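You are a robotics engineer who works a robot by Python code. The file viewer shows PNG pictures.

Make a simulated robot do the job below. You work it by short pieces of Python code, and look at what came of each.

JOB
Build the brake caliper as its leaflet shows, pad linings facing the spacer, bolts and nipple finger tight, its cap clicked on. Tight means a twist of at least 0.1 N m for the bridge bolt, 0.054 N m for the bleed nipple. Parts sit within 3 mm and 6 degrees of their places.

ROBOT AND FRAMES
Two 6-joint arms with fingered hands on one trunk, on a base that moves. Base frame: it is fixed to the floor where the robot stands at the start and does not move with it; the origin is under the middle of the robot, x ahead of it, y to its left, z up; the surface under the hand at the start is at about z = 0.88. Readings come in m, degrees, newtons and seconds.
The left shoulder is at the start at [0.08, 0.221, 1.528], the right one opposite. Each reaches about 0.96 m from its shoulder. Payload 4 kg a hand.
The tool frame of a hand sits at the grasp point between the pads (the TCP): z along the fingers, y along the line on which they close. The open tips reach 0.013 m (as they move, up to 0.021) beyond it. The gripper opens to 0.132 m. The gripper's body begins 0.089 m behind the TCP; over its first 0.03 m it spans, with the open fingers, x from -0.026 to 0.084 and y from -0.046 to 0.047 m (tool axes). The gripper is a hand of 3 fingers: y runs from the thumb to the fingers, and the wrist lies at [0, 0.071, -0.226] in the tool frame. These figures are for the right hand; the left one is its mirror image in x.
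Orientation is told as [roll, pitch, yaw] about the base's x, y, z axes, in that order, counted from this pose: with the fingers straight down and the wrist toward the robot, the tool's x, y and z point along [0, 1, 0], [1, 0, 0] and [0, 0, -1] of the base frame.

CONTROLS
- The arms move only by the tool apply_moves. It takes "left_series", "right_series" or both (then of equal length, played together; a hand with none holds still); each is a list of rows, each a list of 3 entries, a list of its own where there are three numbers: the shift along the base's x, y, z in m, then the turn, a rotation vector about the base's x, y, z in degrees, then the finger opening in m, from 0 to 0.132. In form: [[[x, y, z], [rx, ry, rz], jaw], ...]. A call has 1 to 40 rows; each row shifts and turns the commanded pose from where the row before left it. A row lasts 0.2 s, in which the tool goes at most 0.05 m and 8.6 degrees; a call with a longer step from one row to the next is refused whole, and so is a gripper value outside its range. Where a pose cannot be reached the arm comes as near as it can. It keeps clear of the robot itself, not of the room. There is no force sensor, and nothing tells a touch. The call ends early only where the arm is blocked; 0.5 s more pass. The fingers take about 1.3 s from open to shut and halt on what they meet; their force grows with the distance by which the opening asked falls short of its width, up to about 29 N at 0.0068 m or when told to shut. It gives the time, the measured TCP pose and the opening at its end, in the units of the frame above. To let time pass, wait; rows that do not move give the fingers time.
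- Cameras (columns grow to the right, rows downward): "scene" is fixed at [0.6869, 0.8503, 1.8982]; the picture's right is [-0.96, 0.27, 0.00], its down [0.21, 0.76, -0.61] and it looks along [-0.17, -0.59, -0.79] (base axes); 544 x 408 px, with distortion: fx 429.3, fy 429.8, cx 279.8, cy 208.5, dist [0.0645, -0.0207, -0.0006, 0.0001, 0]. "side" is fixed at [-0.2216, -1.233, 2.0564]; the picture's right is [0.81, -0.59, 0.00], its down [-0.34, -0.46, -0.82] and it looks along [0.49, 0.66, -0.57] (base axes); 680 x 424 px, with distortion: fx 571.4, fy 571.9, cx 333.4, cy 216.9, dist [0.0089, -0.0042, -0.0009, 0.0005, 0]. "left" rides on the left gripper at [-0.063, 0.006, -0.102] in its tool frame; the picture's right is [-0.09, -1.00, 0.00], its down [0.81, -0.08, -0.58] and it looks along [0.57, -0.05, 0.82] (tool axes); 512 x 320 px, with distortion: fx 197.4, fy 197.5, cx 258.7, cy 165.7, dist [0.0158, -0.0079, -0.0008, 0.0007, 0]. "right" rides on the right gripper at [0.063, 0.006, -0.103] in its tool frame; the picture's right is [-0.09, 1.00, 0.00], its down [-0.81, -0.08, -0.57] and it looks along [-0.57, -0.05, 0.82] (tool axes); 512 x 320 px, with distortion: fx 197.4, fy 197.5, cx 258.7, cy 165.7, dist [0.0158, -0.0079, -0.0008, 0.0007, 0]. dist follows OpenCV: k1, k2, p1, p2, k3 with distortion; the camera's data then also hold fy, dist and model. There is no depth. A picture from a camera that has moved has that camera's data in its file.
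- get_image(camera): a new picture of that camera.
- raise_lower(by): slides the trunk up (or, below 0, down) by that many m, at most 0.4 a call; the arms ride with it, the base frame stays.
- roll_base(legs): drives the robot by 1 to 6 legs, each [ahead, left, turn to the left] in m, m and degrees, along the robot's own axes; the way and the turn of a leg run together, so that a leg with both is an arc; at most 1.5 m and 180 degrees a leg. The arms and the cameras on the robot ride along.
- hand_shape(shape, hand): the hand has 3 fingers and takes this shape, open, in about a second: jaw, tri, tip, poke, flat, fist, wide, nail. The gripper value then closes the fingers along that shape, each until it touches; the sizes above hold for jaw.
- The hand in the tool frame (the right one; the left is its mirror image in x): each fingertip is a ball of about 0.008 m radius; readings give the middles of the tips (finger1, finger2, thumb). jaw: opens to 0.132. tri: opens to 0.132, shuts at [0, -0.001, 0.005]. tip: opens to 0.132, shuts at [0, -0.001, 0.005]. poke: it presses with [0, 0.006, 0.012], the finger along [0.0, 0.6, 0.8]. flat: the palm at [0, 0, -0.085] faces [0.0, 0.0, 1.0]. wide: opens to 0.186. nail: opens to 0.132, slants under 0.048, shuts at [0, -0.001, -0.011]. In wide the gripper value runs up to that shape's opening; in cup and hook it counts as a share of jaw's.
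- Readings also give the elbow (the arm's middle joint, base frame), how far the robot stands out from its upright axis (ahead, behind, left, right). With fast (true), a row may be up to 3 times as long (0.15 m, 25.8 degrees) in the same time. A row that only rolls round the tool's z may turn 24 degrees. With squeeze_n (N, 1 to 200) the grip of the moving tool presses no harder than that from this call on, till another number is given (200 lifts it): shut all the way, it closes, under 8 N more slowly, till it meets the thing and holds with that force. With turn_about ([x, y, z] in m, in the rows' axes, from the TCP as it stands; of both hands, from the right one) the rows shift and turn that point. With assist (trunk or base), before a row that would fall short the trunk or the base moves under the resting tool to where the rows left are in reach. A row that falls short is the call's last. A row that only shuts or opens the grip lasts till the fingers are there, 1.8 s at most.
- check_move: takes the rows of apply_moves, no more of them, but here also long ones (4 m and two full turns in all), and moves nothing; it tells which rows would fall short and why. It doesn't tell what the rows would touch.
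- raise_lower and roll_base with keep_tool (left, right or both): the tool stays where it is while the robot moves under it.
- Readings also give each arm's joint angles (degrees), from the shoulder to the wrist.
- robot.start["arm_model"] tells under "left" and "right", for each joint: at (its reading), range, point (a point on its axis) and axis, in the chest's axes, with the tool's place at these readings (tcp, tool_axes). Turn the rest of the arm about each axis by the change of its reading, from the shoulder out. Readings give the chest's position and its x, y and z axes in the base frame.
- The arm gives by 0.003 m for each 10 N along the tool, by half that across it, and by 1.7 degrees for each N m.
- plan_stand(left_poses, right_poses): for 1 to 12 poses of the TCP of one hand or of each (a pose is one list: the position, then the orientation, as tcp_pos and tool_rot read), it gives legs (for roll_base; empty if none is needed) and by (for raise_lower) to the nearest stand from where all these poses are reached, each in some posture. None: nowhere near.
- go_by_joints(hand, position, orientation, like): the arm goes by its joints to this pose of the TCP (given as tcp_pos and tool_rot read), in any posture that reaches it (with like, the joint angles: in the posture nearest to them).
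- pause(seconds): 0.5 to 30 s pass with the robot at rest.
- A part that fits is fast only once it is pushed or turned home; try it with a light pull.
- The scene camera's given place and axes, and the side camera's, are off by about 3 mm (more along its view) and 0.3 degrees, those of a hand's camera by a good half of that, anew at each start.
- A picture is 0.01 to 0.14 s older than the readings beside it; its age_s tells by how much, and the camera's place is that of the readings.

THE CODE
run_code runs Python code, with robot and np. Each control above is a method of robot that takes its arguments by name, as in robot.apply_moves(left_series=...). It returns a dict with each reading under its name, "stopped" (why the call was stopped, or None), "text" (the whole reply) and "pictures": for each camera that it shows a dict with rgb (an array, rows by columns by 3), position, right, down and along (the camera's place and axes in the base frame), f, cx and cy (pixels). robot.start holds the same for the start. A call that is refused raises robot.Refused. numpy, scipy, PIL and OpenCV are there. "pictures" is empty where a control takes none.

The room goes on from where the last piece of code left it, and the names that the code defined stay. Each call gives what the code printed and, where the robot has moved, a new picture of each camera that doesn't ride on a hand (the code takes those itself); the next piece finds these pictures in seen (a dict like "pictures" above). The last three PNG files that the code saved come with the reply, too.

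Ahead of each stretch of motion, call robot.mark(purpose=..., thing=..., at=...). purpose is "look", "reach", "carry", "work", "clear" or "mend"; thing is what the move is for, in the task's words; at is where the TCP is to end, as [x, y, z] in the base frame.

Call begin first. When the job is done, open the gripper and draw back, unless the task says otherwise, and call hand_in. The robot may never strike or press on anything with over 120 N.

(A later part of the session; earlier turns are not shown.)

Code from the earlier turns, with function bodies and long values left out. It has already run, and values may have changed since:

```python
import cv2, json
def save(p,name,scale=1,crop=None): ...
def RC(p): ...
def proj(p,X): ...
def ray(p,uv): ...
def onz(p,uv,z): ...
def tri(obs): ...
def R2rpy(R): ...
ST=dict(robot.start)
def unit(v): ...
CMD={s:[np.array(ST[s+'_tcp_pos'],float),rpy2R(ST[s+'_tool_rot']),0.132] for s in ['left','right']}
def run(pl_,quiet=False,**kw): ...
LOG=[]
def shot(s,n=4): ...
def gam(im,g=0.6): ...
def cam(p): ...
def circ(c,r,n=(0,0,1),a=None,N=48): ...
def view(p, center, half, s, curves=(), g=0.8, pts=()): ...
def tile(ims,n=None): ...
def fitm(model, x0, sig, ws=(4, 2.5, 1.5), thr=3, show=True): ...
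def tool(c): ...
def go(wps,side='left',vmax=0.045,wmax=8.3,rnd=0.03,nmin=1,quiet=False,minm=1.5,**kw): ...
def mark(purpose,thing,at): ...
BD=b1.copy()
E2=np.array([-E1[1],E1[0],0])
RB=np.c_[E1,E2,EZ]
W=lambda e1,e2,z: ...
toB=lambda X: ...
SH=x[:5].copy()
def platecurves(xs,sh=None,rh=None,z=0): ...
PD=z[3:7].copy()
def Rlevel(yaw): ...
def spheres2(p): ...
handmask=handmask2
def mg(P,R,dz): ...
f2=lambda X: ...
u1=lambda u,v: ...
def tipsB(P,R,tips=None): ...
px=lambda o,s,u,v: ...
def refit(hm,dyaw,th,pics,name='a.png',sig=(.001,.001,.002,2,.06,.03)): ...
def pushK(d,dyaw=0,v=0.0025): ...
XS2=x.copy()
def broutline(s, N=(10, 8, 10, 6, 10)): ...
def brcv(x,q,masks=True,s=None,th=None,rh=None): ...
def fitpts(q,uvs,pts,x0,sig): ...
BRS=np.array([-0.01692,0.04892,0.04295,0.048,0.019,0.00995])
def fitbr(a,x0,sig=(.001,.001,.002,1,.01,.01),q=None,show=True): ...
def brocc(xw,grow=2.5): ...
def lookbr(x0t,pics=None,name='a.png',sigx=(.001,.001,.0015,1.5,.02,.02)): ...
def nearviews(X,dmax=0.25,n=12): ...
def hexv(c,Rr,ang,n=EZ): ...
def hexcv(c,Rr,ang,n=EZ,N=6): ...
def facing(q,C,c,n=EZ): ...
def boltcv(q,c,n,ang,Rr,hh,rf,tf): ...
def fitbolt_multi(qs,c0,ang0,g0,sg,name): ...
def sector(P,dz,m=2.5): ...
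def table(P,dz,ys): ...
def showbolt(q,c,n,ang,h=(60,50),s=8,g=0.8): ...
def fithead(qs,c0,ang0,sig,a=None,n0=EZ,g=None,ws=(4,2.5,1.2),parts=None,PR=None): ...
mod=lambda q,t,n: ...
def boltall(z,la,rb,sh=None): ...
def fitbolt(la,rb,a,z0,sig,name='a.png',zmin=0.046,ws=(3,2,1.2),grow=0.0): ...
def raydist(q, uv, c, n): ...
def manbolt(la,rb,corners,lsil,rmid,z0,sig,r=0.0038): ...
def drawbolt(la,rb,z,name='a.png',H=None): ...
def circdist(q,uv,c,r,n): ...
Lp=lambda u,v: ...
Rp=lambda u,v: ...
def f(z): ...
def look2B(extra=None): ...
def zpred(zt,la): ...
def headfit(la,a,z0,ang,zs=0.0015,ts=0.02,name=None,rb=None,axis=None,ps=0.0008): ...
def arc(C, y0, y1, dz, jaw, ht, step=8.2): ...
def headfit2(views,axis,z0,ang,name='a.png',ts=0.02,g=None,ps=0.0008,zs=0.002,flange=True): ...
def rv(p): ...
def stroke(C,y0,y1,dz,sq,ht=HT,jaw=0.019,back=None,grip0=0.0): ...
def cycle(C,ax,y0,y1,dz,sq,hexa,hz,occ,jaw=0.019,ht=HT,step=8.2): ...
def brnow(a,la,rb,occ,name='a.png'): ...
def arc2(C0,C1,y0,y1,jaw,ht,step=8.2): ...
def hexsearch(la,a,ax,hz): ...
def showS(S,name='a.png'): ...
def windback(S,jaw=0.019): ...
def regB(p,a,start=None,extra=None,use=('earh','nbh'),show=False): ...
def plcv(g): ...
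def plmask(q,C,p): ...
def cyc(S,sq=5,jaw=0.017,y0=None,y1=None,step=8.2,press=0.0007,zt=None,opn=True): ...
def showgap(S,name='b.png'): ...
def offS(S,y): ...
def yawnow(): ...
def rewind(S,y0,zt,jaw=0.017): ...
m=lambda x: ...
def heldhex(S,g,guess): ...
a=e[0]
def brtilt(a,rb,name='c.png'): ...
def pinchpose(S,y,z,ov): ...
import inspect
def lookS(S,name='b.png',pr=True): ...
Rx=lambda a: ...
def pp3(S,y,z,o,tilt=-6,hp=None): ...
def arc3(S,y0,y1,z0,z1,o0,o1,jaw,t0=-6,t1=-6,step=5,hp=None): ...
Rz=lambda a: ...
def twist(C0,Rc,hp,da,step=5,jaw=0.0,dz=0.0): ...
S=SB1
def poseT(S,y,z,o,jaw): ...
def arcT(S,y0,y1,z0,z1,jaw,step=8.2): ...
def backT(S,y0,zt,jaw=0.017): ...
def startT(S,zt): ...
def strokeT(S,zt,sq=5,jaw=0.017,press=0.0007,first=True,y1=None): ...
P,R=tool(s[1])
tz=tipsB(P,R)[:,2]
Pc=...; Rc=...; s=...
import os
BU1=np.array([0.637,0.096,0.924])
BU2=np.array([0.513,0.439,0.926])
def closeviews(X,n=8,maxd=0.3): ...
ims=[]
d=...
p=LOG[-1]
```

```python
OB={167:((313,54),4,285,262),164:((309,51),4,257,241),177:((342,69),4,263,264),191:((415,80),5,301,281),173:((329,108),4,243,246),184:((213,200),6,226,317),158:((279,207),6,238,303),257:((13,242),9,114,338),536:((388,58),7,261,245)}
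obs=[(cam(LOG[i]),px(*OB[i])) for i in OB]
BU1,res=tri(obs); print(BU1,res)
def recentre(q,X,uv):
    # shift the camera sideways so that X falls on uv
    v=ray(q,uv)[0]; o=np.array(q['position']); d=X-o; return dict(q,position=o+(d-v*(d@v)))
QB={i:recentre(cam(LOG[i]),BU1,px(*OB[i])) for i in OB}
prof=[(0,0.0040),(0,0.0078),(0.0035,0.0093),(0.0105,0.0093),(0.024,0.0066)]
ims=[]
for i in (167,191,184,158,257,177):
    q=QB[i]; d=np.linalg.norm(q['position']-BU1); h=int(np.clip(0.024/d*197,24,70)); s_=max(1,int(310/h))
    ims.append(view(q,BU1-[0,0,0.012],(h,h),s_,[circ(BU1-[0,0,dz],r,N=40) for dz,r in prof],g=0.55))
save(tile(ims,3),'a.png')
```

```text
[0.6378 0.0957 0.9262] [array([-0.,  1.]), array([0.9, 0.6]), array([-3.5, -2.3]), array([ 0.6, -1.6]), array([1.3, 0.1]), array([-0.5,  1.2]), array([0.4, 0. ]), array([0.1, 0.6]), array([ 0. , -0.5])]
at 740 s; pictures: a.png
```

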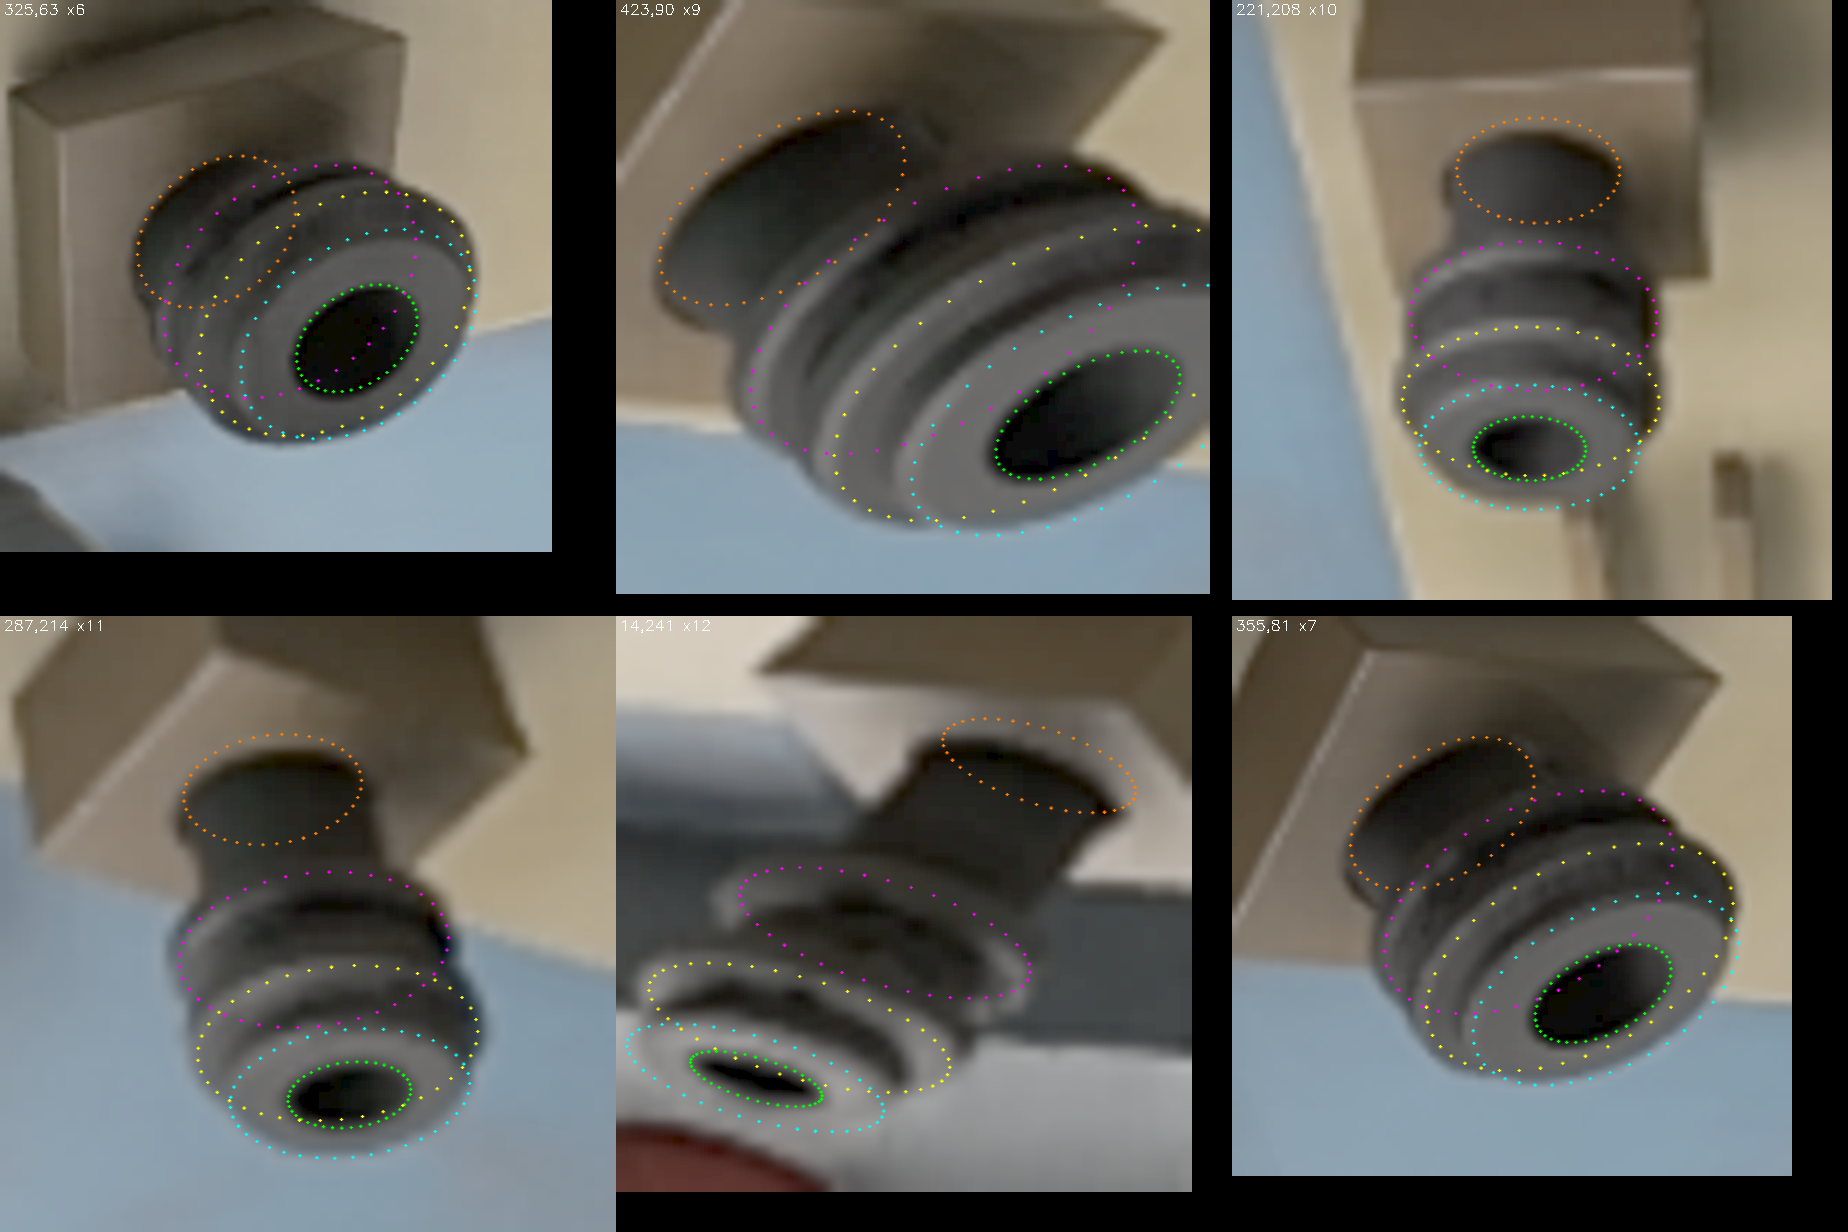

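```python
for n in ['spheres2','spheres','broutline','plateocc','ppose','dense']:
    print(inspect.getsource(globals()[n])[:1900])
np.set_printoptions(precision=4,suppress=True,linewidth=200)
print(BRS, type(PD), type(SH))
```

```text
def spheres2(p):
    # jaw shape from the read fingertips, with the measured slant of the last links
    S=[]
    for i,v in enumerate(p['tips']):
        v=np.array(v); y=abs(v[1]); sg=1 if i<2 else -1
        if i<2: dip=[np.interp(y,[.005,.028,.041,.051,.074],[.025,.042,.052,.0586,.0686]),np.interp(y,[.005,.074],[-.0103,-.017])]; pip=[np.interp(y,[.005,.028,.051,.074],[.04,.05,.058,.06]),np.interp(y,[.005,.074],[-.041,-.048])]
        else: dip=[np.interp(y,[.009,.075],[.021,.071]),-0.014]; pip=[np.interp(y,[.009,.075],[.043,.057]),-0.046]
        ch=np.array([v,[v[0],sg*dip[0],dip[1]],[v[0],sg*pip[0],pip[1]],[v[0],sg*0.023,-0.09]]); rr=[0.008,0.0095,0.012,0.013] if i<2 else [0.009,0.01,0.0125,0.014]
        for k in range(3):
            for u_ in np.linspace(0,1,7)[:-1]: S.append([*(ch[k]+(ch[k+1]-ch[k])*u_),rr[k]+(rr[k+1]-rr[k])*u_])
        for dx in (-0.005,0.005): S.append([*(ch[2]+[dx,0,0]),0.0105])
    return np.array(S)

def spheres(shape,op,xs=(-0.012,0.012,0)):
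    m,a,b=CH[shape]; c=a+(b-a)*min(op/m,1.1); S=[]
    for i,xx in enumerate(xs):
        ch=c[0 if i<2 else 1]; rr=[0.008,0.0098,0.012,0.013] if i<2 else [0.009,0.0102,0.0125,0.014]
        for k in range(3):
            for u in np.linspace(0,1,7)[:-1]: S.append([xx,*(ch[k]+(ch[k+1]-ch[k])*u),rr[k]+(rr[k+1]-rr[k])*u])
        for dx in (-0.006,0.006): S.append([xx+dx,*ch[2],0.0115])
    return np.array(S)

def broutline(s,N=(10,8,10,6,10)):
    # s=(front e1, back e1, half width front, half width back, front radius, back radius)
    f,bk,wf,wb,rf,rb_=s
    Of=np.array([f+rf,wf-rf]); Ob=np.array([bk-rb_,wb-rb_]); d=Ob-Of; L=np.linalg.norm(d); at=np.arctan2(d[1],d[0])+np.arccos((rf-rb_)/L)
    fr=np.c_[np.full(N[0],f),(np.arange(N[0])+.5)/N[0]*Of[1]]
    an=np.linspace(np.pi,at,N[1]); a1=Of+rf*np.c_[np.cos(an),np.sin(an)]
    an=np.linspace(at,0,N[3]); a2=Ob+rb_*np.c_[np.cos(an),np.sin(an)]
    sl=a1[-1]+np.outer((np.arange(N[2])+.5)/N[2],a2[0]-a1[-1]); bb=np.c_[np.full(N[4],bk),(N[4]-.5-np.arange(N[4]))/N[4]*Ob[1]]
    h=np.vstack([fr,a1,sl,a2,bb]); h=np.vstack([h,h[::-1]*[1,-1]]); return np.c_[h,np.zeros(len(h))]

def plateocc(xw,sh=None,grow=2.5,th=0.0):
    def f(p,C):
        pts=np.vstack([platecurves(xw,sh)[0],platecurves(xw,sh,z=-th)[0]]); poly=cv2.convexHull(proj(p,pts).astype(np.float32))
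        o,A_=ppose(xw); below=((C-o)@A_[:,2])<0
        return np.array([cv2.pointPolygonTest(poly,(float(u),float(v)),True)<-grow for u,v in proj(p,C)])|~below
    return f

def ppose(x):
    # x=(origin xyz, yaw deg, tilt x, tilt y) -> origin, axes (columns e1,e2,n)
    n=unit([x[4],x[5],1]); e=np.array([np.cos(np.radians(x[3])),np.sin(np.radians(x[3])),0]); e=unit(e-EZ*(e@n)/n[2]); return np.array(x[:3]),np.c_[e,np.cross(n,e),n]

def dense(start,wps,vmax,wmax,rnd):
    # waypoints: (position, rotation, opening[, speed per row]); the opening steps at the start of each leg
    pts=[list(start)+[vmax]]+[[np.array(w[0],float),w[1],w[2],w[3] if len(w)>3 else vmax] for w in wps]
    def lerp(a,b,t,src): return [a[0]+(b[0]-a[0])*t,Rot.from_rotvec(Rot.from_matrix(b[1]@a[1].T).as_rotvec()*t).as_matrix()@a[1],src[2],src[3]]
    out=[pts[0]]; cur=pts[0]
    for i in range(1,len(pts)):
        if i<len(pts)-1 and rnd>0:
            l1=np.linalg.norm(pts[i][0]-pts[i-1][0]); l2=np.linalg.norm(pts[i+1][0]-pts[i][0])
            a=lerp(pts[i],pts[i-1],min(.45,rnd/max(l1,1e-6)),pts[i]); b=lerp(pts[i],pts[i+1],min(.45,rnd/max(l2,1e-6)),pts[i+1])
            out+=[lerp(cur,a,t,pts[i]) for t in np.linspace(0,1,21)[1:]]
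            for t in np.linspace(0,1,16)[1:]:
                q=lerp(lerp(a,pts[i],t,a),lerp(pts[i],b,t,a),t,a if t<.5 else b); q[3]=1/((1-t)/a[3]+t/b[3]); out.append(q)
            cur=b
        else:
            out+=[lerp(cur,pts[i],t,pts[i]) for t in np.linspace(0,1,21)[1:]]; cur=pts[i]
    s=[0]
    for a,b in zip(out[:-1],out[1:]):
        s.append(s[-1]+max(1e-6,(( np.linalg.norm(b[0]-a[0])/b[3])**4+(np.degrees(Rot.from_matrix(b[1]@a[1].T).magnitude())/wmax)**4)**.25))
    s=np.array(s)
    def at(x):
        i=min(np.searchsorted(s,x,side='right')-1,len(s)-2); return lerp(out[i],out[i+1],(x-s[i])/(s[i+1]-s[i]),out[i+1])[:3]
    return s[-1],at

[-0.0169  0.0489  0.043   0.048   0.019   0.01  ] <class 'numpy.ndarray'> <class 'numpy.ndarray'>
at 740 s; pictures: none, as the robot has not moved
```

```python
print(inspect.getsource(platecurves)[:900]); print(PD,SH)
def polyd(poly,XY):
    pl=(poly*1000).astype(np.float32).reshape(-1,1,2)
    return np.array([-cv2.pointPolygonTest(pl,(float(x*1000),float(y*1000)),True) for x,y in XY])/1000
STK=np.array([toB(p)[:2] for p in platecurves(XS2,None)[0]]); STK=cv2.convexHull((STK*1000).astype(np.float32))[:,0]/1000
print(np.round(STK*1000,1).tolist())
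BRP=broutline(BRS)[:,:2]
PRI={'bridge':(BRP,0.033,0.0455),'stack':(STK,0.0,0.033),'body':(BRP,-0.032,0.0),'tab':(np.array([[-0.033,-0.01],[-0.015,-0.01],[-0.015,0.01],[-0.033,0.01]]),0.014,0.0225),'rib':(np.array([[-0.005,-0.026],[0.012,-0.026],[0.012,0.026],[-0.005,0.026]]),0.045,0.053)}
CYL={'post+':((0.039,0.038),0.0098,0,0.0555),'post-':((0.039,-0.038),0.0098,0,0.0555),'ear+':((-0.002,0.062),0.012,-0.032,-0.004),'ear-':((-0.002,-0.062),0.012,-0.032,-0.004),'boss':((-0.044,0),0.009,-0.032,-0.006)}
def clearB(P,R,tips,skip=(),show=False):
    Sp=spheres2(dict(tips=tips)); Sp=np.vstack([Sp]+[[t[0]+dx,t[1],t[2]+0.008,0.002] for t in tips for dx in(-0.003,0.003)])
    X=(P+Sp[:,:3]@R.T-BD)@RB; out={}
    for k,(pl,z0,z1) in PRI.items():
        if k in skip: continue
        d=polyd(pl,X[:,:2]); dz=np.maximum(X[:,2]-z1,z0-X[:,2]); out[k]=(np.where((d<0)&(dz<0),np.maximum(d,dz),np.hypot(np.maximum(d,0),np.maximum(dz,0)))-Sp[:,3])
    for k,(c,r,z0,z1) in CYL.items():
        if k in skip: continue
        d=np.linalg.norm(X[:,:2]-c,axis=1)-r; dz=np.maximum(X[:,2]-z1,z0-X[:,2]); out[k]=(np.where((d<0)&(dz<0),np.maximum(d,dz),np.hypot(np.maximum(d,0),np.maximum(dz,0)))-Sp[:,3])
    return {k:round(float(v.min()*1000),1) for k,v in out.items() if v.min()<0.012}
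print(toB(BD+RB@np.array([0.01,0.02,0.03])))
def tips3(yf,yt): return [[-0.012,yf,0.005],[0.012,yf,0.005],[0,-yt,0.004]]
EARP=W(-0.002,0.062,-0.004); EARM=W(-0.002,-0.062,-0.004); print(EARP,EARM)
for nm,E_ in (('+',EARP),('-',EARM)):
    for y in (-141,-151,-161,-171,-181,-191,-201):
        R=Rlevel(y); P=E_+[0,0,0.0115]-R@np.array([0,0.002,0.0045])
        print(nm,y,mg(P,R,0),clearB(P,R,tips3(0.0145,0.015)),'open',clearB(P,R,tips3(0.022,0.022)))
```

```text
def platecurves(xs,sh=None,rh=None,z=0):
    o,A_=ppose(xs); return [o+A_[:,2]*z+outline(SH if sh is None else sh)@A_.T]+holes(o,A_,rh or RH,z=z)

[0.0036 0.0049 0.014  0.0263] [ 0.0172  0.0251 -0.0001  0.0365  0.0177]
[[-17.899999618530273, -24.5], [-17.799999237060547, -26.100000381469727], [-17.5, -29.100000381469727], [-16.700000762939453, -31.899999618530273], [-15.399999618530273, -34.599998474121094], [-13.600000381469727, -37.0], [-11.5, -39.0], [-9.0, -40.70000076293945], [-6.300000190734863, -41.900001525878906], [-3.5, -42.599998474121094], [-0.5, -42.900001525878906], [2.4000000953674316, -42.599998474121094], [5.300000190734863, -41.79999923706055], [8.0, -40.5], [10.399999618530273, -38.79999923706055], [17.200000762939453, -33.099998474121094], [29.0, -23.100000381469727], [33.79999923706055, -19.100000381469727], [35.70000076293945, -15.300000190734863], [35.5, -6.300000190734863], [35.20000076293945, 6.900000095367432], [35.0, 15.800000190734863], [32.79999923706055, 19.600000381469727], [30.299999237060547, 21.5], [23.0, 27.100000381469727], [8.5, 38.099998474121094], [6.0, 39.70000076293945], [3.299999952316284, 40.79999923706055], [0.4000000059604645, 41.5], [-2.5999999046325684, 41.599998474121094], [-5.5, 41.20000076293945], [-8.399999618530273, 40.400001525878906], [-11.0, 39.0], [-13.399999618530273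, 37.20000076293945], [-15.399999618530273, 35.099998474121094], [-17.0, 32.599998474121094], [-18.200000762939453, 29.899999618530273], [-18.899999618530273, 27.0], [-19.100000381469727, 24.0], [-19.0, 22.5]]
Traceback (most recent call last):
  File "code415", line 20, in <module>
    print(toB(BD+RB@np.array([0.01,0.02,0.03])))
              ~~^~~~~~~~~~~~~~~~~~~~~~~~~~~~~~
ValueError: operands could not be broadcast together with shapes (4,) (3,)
at 740 s; pictures: none, as the robot has not moved
```

```python
BD3=np.array(BD[:3])
def clearB(P,R,tips,skip=(),lim=0.012):
    Sp=spheres2(dict(tips=tips)); Sp=np.vstack([Sp]+[[t[0]+dx,t[1],t[2]+0.008,0.002] for t in tips for dx in(-0.003,0.003)])
    X=(P+Sp[:,:3]@R.T-BD3)@RB; out={}
    f=lambda d,dz: np.where((d<0)&(dz<0),np.maximum(d,dz),np.hypot(np.maximum(d,0),np.maximum(dz,0)))-Sp[:,3]
    for k,(pl,z0,z1) in PRI.items():
        if k not in skip: out[k]=f(polyd(pl,X[:,:2]),np.maximum(X[:,2]-z1,z0-X[:,2]))
    for k,(c,r,z0,z1) in CYL.items():
        if k not in skip: out[k]=f(np.linalg.norm(X[:,:2]-c,axis=1)-r,np.maximum(X[:,2]-z1,z0-X[:,2]))
    return {k:round(float(v.min()*1000),1) for k,v in out.items() if v.min()<lim}
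print(toB(BD3+RB@np.array([0.01,0.02,0.03])))
def tips3(yf,yt): return [[-0.012,yf,0.005],[0.012,yf,0.005],[0,-yt,0.004]]
EARP=W(-0.002,0.062,-0.004); EARM=W(-0.002,-0.062,-0.004); print(EARP,EARM)
for nm,E_ in (('+',EARP),('-',EARM)):
    for y in (-141,-151,-161,-171,-181,-191,-201):
        R=Rlevel(y); P=E_+[0,0,0.0115]-R@np.array([0,0.002,0.0045])
        print(nm,y,mg(P,R,0),clearB(P,R,tips3(0.0145,0.015)),'open',clearB(P,R,tips3(0.022,0.022)))
```

```text
[0.01 0.02 0.03]
[ 0.5769 -0.0026  0.9256] [ 0.595  -0.1252  0.9256]
+ -141 (np.float64(35.3), [-35, 13, 0, 77, -39, -80, -103]) {'bridge': -0.1, 'stack': -5.4, 'body': -0.8, 'ear+': 2.5} open {'bridge': 3.0, 'stack': -4.8, 'body': -0.7, 'ear+': 7.8}
+ -151 (np.float64(41.2), [-34, 12, 0, 79, -37, -74, -112]) {'bridge': 5.5, 'stack': -2.1, 'body': 1.3, 'ear+': 2.5} open {'bridge': 8.8, 'stack': -0.9, 'body': 2.7, 'ear+': 7.8}
+ -161 (np.float64(47.0), [-33, 10, 0, 81, -33, -68, -122]) {'bridge': 9.9, 'stack': 0.4, 'body': 3.3, 'post+': 8.0, 'ear+': 2.5} open {'bridge': 10.3, 'stack': 3.1, 'body': 6.1, 'post+': 8.6, 'ear+': 7.8}
+ -171 (np.float64(39.8), [-32, 9, 0, 83, -28, -63, -132]) {'bridge': 3.0, 'stack': 3.2, 'body': 5.6, 'post+': 0.2, 'ear+': 2.5} open {'bridge': 3.1, 'stack': 7.2, 'body': 9.2, 'post+': 0.6, 'ear+': 7.8}
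+ -181 (np.float64(27.9), [-31, 7, 0, 85, -22, -58, -144]) {'bridge': -3.9, 'stack': 6.2, 'body': 7.4, 'post+': -7.1, 'ear+': 2.5} open {'bridge': -4.2, 'stack': 11.2, 'body': 5.6, 'post+': -6.8, 'ear+': 7.8}
+ -191 (np.float64(14.8), [-29, 7, 0, 86, -14, -55, -157]) {'bridge': -9.6, 'stack': 9.2, 'body': 5.0, 'post+': -12.2, 'ear+': 2.5} open {'bridge': -10.3, 'stack': 11.0, 'body': 2.6, 'post+': -12.7, 'ear+': 7.8}
+ -201 (np.float64(0.6), [-28, 6, 0, 86, -5, -53, -171]) {'bridge': -14.2, 'stack': 6.2, 'body': 3.0, 'post+': -14.9, 'ear+': 2.5} open {'bridge': -14.8, 'stack': 6.9, 'body': 0.3, 'post+': -16.7, 'ear+': 7.8}
- -141 (np.float64(36.4), [-44, 31, 0, 50, -41, -79, -90]) {'bridge': -14.8, 'stack': 4.1, 'body': 2.8, 'post-': -14.9, 'ear-': 2.5} open {'bridge': -14.8, 'stack': 4.7, 'body': 0.0, 'post-': -16.7, 'ear-': 7.8}
- -151 (np.float64(41.6), [-44, 28, 0, 54, -40, -73, -99]) {'bridge': -9.8, 'stack': 7.5, 'body': 4.8, 'post-': -13.1, 'ear-': 2.5} open {'bridge': -11.1, 'stack': 8.8, 'body': 2.2, 'post-': -13.7, 'ear-': 7.8}
- -161 (np.float64(47.1), [-43, 26, 0, 58, -38, -68, -108]) {'bridge': -4.7, 'stack': 6.0, 'body': 7.1, 'post-': -7.7, 'ear-': 2.5} open {'bridge': -5.1, 'stack': 11.4, 'body': 5.2, 'post-': -7.5, 'ear-': 7.8}
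- -171 (np.float64(52.4), [-43, 24, 0, 61, -34, -63, -119]) {'bridge': 2.1, 'stack': 3.0, 'body': 6.0, 'post-': -0.7, 'ear-': 2.5} open {'bridge': 2.2, 'stack': 7.4, 'body': 8.7, 'post-': -0.3, 'ear-': 7.8}
- -181 (np.float64(42.3), [-42, 22, 0, 64, -30, -58, -130]) {'bridge': 9.0, 'stack': 0.2, 'body': 3.5, 'post-': 7.0, 'ear-': 2.5} open {'bridge': 9.4, 'stack': 3.4, 'body': 6.5, 'post-': 7.6, 'ear-': 7.8}
- -191 (np.float64(29.9), [-40, 21, 0, 66, -23, -53, -142]) {'bridge': 6.2, 'stack': -2.3, 'body': 1.6, 'ear-': 2.5} open {'bridge': 9.5, 'stack': -0.6, 'body': 3.1, 'ear-': 7.8}
- -201 (np.float64(16.2), [-39, 20, 0, 67, -15, -50, -156]) {'bridge': 0.6, 'stack': -5.2, 'body': -0.6, 'ear-': 2.5} open {'bridge': 3.8, 'stack': -4.6, 'body': -0.3, 'ear-': 7.8}
at 740 s; pictures: none, as the robot has not moved
```

```python
Pc,Rc,_=CMD['left']; P,R=tool(s[1])
Pa=P+[0.0005,0.0,0.0]
HB=np.array([0,0.0024,0.0045])
RBU=Rlevel(-166)@Rx(-2.5); OF1=np.array([0.0013,-0.0002,-0.0015])
Pg=BU1-[0,0,0.0065]-RBU@HB+OF1
mark('clear','bridge bolt',Pa+[0,0,0.025])
run({'left':[[Pa,Rc,0.0],[Pa+[0,0,0.003],Rc,0.028],[Pa+[0,0,0.004],Rc,0.028]]},quiet=True)
mark('reach','bush',Pg)
go([(Pa+[0,0.002,0.028],Rc,0.028,0.015),(Pg+[0,0,0.07],RBU,0.028),(Pg+[0,0,0.022],RBU,0.028,0.03),(Pg+[0,0,0.004],RBU,0.028,0.01)],rnd=0.035)
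a=shot('left',8); q=cam(a)
BUP=[(0,0.0041),(0,0.0077),(0.004,0.0098),(0.011,0.0099),(0.0225,0.0068)]
save(tile([view(q,BU1-[0,0,0.008],(60,60),8,[circ(BU1-[0,0,dz],r,N=40) for dz,r in BUP],g=0.6)]),'a.png')
P,R=tool(q); print(R.T@(BU1-P)*1e3, ST['left_fingertips'])
```

```text
Traceback (most recent call last):
  File "code417", line 9, in <module>
    go([(Pa+[0,0.002,0.028],Rc,0.028,0.015),(Pg+[0,0,0.07],RBU,0.028),(Pg+[0,0,0.022],RBU,0.028,0.03),(Pg+[0,0,0.004],RBU,0.028,0.01)],rnd=0.035)
    ~~^^^^^^^^^^^^^^^^^^^^^^^^^^^^^^^^^^^^^^^^^^^^^^^^^^^^^^^^^^^^^^^^^^^^^^^^^^^^^^^^^^^^^^^^^^^^^^^^^^^^^^^^^^^^^^^^^^^^^^^^^^^^^^^^^^^^^^^^^^^
  File "code31", line 3, in go
    pp=plan({side:wps},vmax=vmax,wmax=wmax,rnd=rnd,nmin=nmin); w,Q=follow(side,pp[side])
  File "code7", line 41, in plan
    while prof(n)[1]<L-1e-3: n+=1
          ~~~~^^^
TypeError: 'list' object is not callable
at 741 s; pictures: scene, side
```

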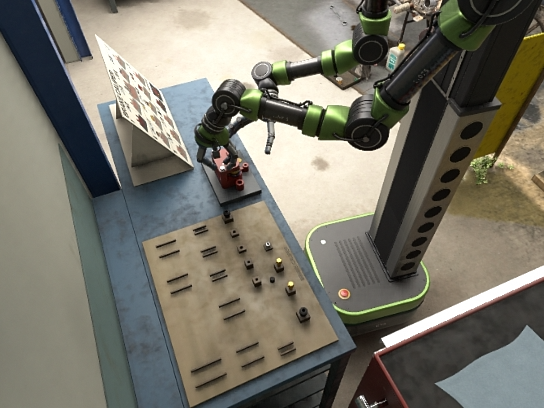

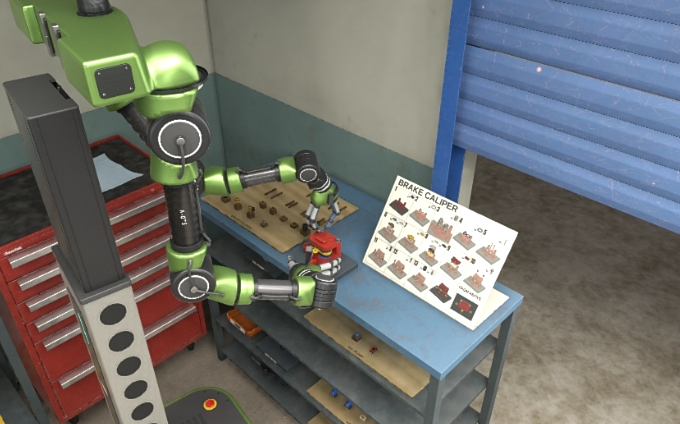

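```python
import linecache, ast
alls={}
for k in range(1,430):
    L_=linecache.getlines('code%d'%k)
    if not L_: continue
    try: tr=ast.parse(''.join(L_))
    except Exception: continue
    for nd in tr.body:
        if isinstance(nd,ast.FunctionDef): alls.setdefault(nd.name,[]).append((k,ast.get_source_segment(''.join(L_),nd)))
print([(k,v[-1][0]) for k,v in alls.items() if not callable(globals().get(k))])
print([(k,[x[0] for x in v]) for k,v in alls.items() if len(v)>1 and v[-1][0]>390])
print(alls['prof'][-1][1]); exec(alls['prof'][-1][1])
# globals used by helper functions that were assigned in this context
used=set()
for k,v in alls.items():
    f_=globals().get(k)
    if callable(f_) and hasattr(f_,'__code__'):
        st_=[f_.__code__]
        while st_:
            c_=st_.pop(); used|={(n_,k) for n_ in c_.co_names}; st_+=[x for x in c_.co_consts if hasattr(x,'co_names')]
asg=set()
for k in range(392,430):
    L_=linecache.getlines('code%d'%k)
    if not L_: continue
    for nd in ast.parse(''.join(L_)).body:
        if not isinstance(nd,ast.FunctionDef):
            for x in ast.walk(nd):
                if isinstance(x,ast.Name) and isinstance(x.ctx,ast.Store): asg.add(x.id)
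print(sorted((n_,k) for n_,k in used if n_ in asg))
```

```text
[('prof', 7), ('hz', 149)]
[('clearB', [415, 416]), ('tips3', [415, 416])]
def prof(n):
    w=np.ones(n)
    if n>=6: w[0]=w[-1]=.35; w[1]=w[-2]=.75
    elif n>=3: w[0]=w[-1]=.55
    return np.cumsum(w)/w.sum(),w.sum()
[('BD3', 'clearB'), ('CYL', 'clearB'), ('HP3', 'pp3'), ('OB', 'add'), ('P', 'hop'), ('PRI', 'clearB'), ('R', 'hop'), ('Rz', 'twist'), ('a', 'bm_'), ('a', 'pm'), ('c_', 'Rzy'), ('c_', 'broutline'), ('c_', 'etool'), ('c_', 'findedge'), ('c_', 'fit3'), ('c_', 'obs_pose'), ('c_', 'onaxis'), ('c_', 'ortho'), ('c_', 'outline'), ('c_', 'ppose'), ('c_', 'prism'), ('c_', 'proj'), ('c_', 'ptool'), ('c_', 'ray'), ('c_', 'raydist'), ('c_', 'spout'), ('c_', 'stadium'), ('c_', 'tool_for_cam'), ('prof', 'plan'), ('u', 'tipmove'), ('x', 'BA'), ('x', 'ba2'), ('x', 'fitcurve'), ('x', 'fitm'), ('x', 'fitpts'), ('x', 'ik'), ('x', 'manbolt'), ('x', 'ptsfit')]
at 741 s; pictures: none, as the robot has not moved
```

```python
go([(Pa+[0,0.002,0.028],Rc,0.028,0.015),(Pg+[0,0,0.07],RBU,0.028),(Pg+[0,0,0.022],RBU,0.028,0.03),(Pg+[0,0,0.004],RBU,0.028,0.01)],rnd=0.035)
a=shot('left',8); q=cam(a)
BUP=[(0,0.0041),(0,0.0077),(0.004,0.0098),(0.011,0.0099),(0.0225,0.0068)]
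save(tile([view(q,BU1-[0,0,0.008],(60,60),8,[circ(BU1-[0,0,dz],r,N=40) for dz,r in BUP],g=0.6)]),'a.png')
P,R=tool(q); print(R.T@(BU1-P)*1e3, ST['left_fingertips'])
```

```text
left pos [0.6431 0.0949 0.9294] rot [0.4, -2.5, -166.3] err mm [ 1.5 -1.3  2.8] deg [-0.4 -0.1 -0.3] open 0.0282 q [-17.5, 13.1, 0.0, 75.8, -21.7, -57.3, -142.0] t 743.8
[-3.0586  4.0435  3.3233] [[-0.0121, 0.0225, 0.0054], [0.0123, 0.0222, 0.0047], [-0.0001, -0.0227, 0.004]]
at 744 s; pictures: scene, side, a.png
```

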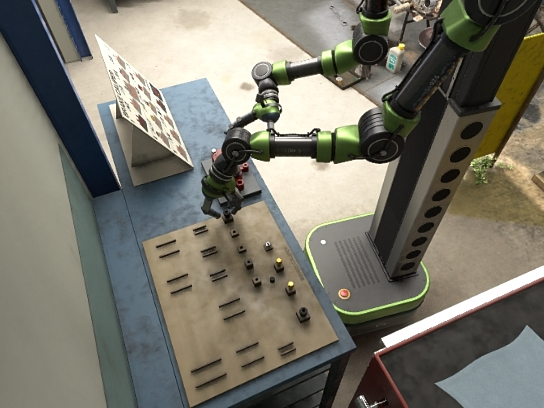

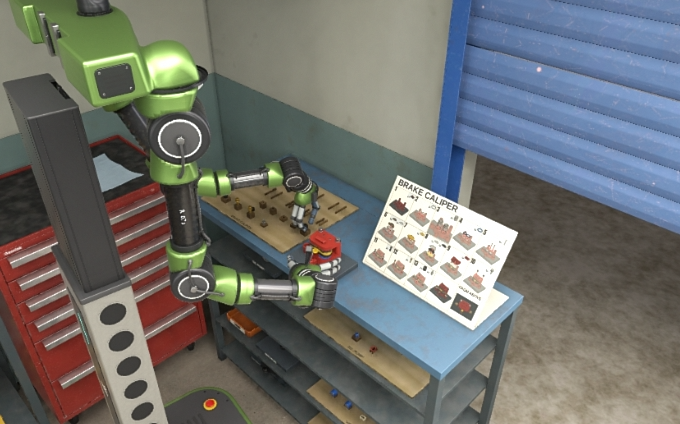

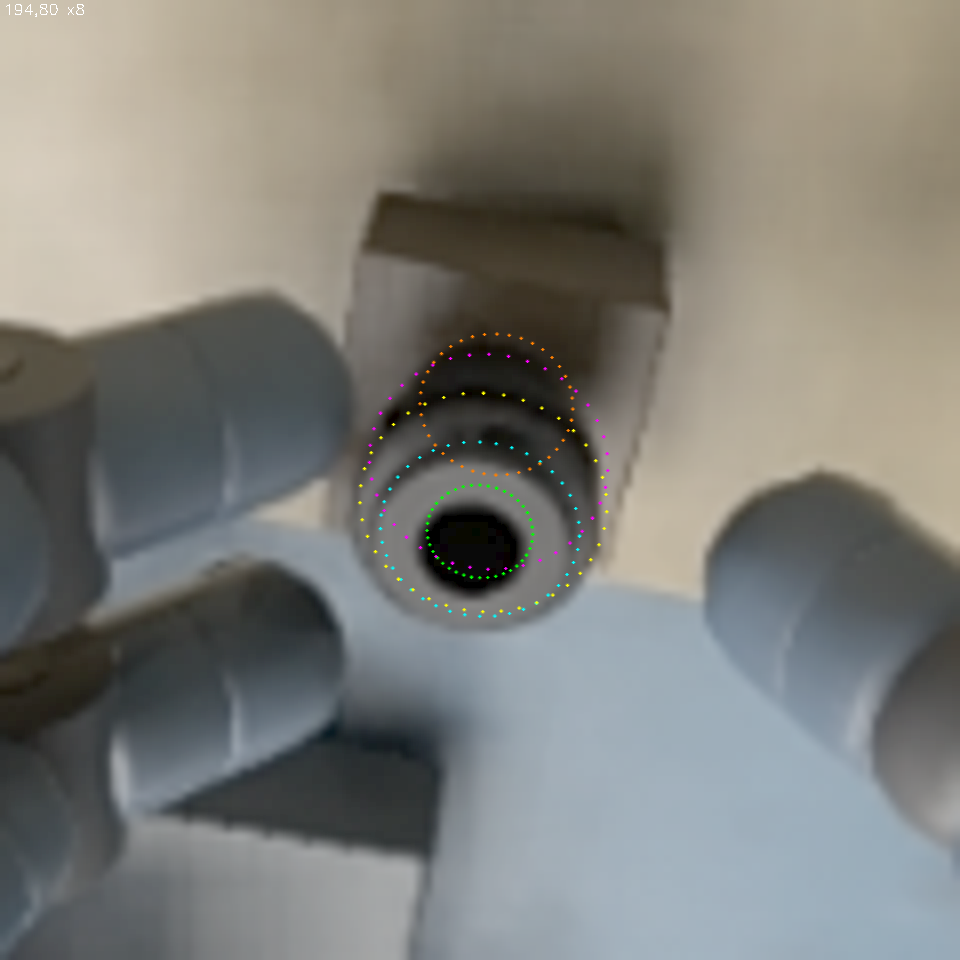

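```python
def ringfit(q,c0,a=None,n0=(0,0,1),zs=0.001,ts=0.01,rr=(0.0041,0.0077),ws=(4,2.5,1.5),ps=0.002):
    def cv(z):
        n=unit([z[3],z[4],1]); return [circ(z[:3],rr[0],n,N=24),circ(z[:3],rr[1],n,N=36)]
    z0=np.r_[c0,n0[0]/n0[2],n0[1]/n0[2]]
    mk=[handmask(q,C,a,grow=0.0003,PR=tool(q)) if a is not None else np.ones(len(C),bool) for C in cv(z0)]
    z,E=fitm(lambda z:[(q,C,md,True,k) for C,md,k in zip(cv(z),([.33,.33,.33],[-.33,-.33,-.33]),mk)],z0,[ps,ps,zs,ts,ts],ws=ws,thr=2)
    return z
uv=px((194,80),8,471,548); c0=onz(q,uv,BU1[2])[0] if np.ndim(onz(q,uv,BU1[2]))>1 else onz(q,uv,BU1[2])
z=ringfit(q,c0,a,zs=0.0015); print(c0,z,R.T@(z[:3]-P)*1e3, (CMD['left'][0]-P)*1e3)
save(tile([view(q,BU1-[0,0,0.008],(40,40),12,[circ(z[:3]-[0,0,dz],r,N=40) for dz,r in BUP],g=0.6)]),'a.png')
```

```text
n 56 median px 0.18 sd [0.0002 0.0011 0.002  0.0195 0.0204]
[0.6376 0.0941 0.9262] [ 0.6381  0.0918  0.922   0.0007 -0.0016] [0.8012 4.5128 7.566 ] [-0.9666  2.395  -2.7707]
at 744 s; pictures: a.png
```

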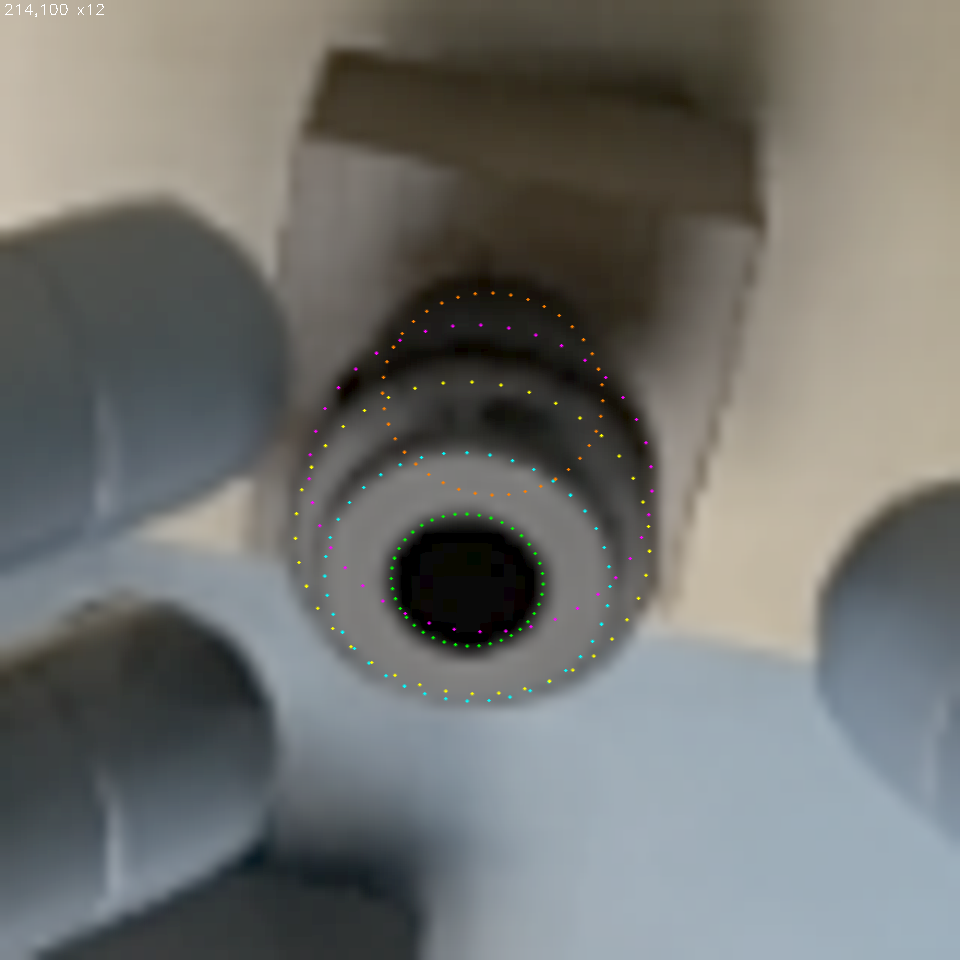

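```python
def radfit(q,c0,a=None,r0=(0.0041,0.0075,0.0098),dz=0.0045):
    def cv(z):
        c=np.r_[z[:2],c0[2]]; return [circ(c,z[2],N=24),circ(c,z[3],N=36),circ(c-[0,0,z[5]],z[4],N=36)]
    z0=np.r_[c0[:2],r0,dz]; v=unit((np.array(q['position'])-c0)[:2]); Cs=cv(z0)
    dd=[((C-c0)[:,:2]@v)/r for C,r in zip(Cs,r0)]
    mk=[np.ones(24,bool),dd[1]>-0.1,(dd[2]<0.25)&(dd[2]>-0.6)]
    z,E=fitm(lambda z:[(q,C,md,True,k) for C,md,k in zip(cv(z),([.33,.33,.33],[-.33,-.33,-.33],[.33,.33,.33]),mk)],z0,[.001,.001,.001,.001,.001,.0005],ws=(2,1.5,1.0),thr=1.5,show=False)
    return z
for i in (167,164,177,191,173,184,158,536): print(i,np.round(radfit(QB[i],BU1)*1e3,2))
print('now',np.round(radfit(q,c0)*1e3,2))
```

```text
167 [637.8   95.37   4.34   7.44  10.     3.74]
164 [637.78  95.45   4.31   7.41   9.96   3.78]
177 [637.78  95.48   4.26   7.39   9.91   3.7 ]
191 [637.63  95.69   4.28   7.37   9.9    3.68]
173 [637.91  95.34   4.27   7.41   9.85   3.53]
184 [637.76  95.64   4.13   8.49   9.95   3.79]
158 [637.82  95.65   4.15   7.56   9.9    3.6 ]
536 [637.93  95.5    4.31   8.37   9.99   4.01]
now [637.62  93.97   4.27   7.5   10.24   4.33]
at 744 s; pictures: none, as the robot has not moved
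```

```python
BUR=(0.00428,0.00742,0.00993,0.0037)
ct=np.array([0.6376,0.0942,0.9266]); print(R.T@(ct-P)*1e3)
Pc,Rc,_=CMD['left']; d=(ct-[0,0,0.0068])-(P+R@HB); print(d*1e3)
mark('reach','bush',Pc+d)
run({'left':[[Pc+d*[1,1,0.5],Rc,0.028],[Pc+d,Rc,0.028],[Pc+d,Rc,0.0]]},squeeze_n=12); print(ST['left_fingertips'])
def bushcv(z):
    n=unit([z[3],z[4],1]); c=z[:3]; return [circ(c,BUR[0],n,N=24),circ(c,BUR[1],n,N=36),circ(c-n*BUR[3],BUR[2],n,N=36),circ(c-n*0.011,BUR[2],n,N=36),circ(c-n*0.0225,0.0068,n,N=24)]
a=shot('left',8); q=cam(a); P,R=tool(q); c1_=P+R@(HB+[0,0.0003,-0.0068]); zz=radfit(q,c1_); print(zz*1e3, R.T@(np.r_[zz[:2],c1_[2]]-P)*1e3)
save(tile([view(q,c1_-[0,0,0.008],(48,48),10,bushcv(np.r_[zz[:2],c1_[2],0,0]),g=0.6)]),'a.png')
```

```text
[-1.6114  4.5979  2.9145]
[-2.4491  1.0737 -5.1297]
left pos [0.6397 0.097  0.9229] rot [0.4, -2.5, -166.3] err mm [ 0.6 -0.2  1.5] deg [-0.4 -0.1 -0.3] open 0.012 q [-17.3, 12.6, 0.0, 75.4, -21.8, -56.5, -141.9] t 746.1
[[-0.012, 0.012, 0.0048], [0.0117, 0.0144, 0.0054], [0.0005, -0.0114, 0.0033]]
[636.8552  95.1566   4.5028   8.1676   9.6511   4.3692] [ 1.2651  2.7169 -2.2921]
at 746 s; pictures: scene, side, a.png
```

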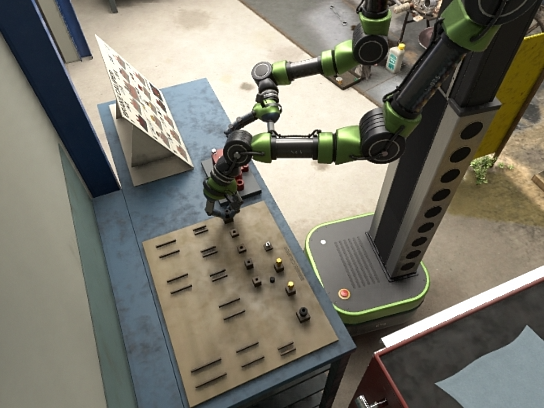

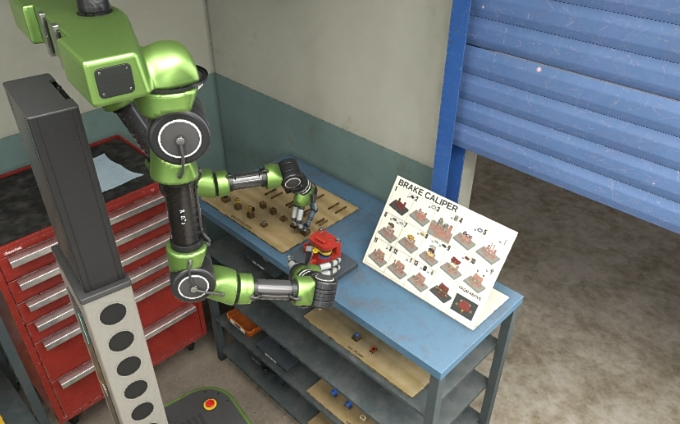

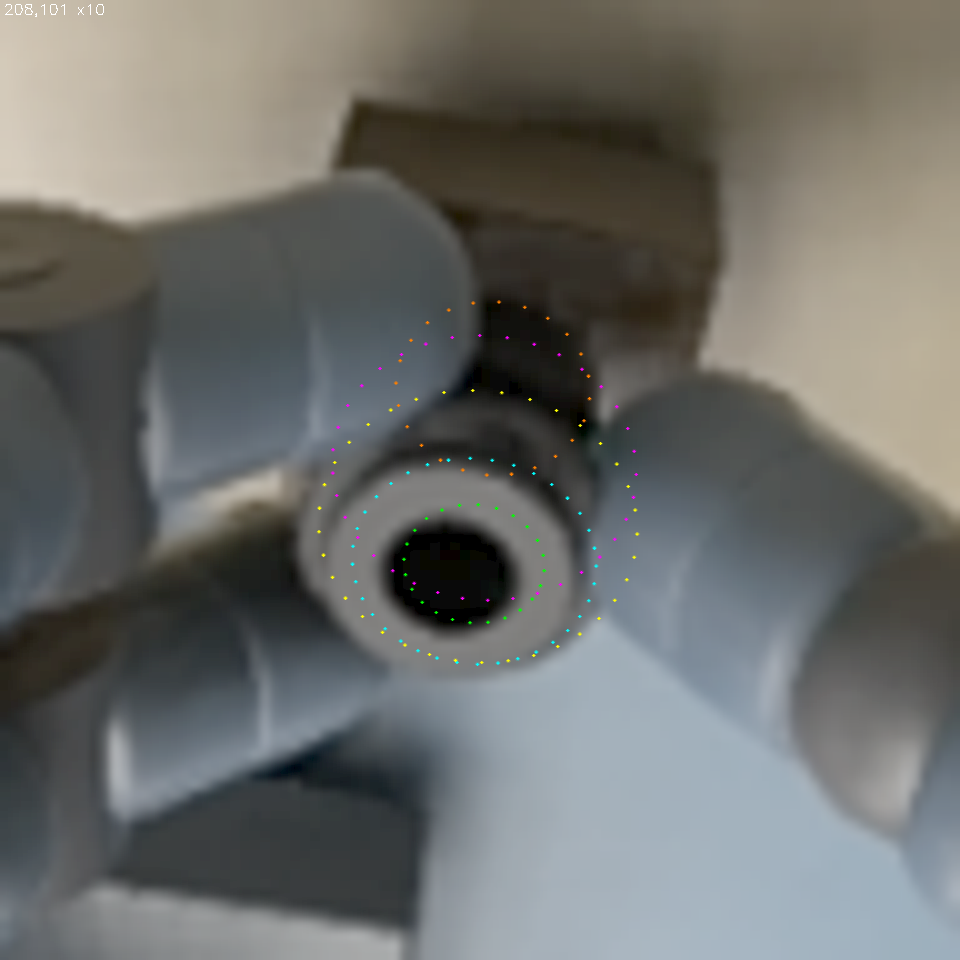

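```python
Pc,Rc,_=CMD['left']
OFB=np.array([0.0012,-0.0002,-0.0015])
Ph=EARP+E2*0.008+[0,0,0.039+0.006-0.0068]-Rc@HB+OFB
mark('carry','bush',Ph-E2*0.008-[0,0,0.03])
go([(Pc+[0,0,0.021],Rc,0.0,0.008),(Pc+[0,0,0.046],Rc,0.0,0.02),(Ph+E2*0.04+[0,0,0.003],Rc,0.0,0.03),(Ph,Rc,0.0,0.015)],rnd=0.015)
print(ST['left_fingertips'])
a,b=shot('left',8),shot('right',8); P,R=tool(cam(a)); c1_=P+R@(HB+[0,0.001,-0.0068])
save(tile([view(cam(a),c1_-[0,0,0.015],(60,60),8,bushcv(np.r_[c1_,0,0]),g=0.6),view(rv(b),c1_-[0,0,0.025],(48,48),10,bushcv(np.r_[c1_,0,0])+[circ(EARP,0.0071)],g=0.6)]),'a.png')
```

```text
left pos [0.5801 0.0063 0.9672] rot [0.0, -2.8, -166.2] err mm [0.7 0.5 0.5] deg [-0.1  0.3 -0.2] open 0.0121 q [-31.0, 9.5, 0.0, 87.2, -26.9, -70.3, -132.2] t 748.7
[[-0.0117, 0.0122, 0.0037], [0.0117, 0.0144, 0.0054], [0.0005, -0.0114, 0.0033]]
at 749 s; pictures: scene, side, a.png
```

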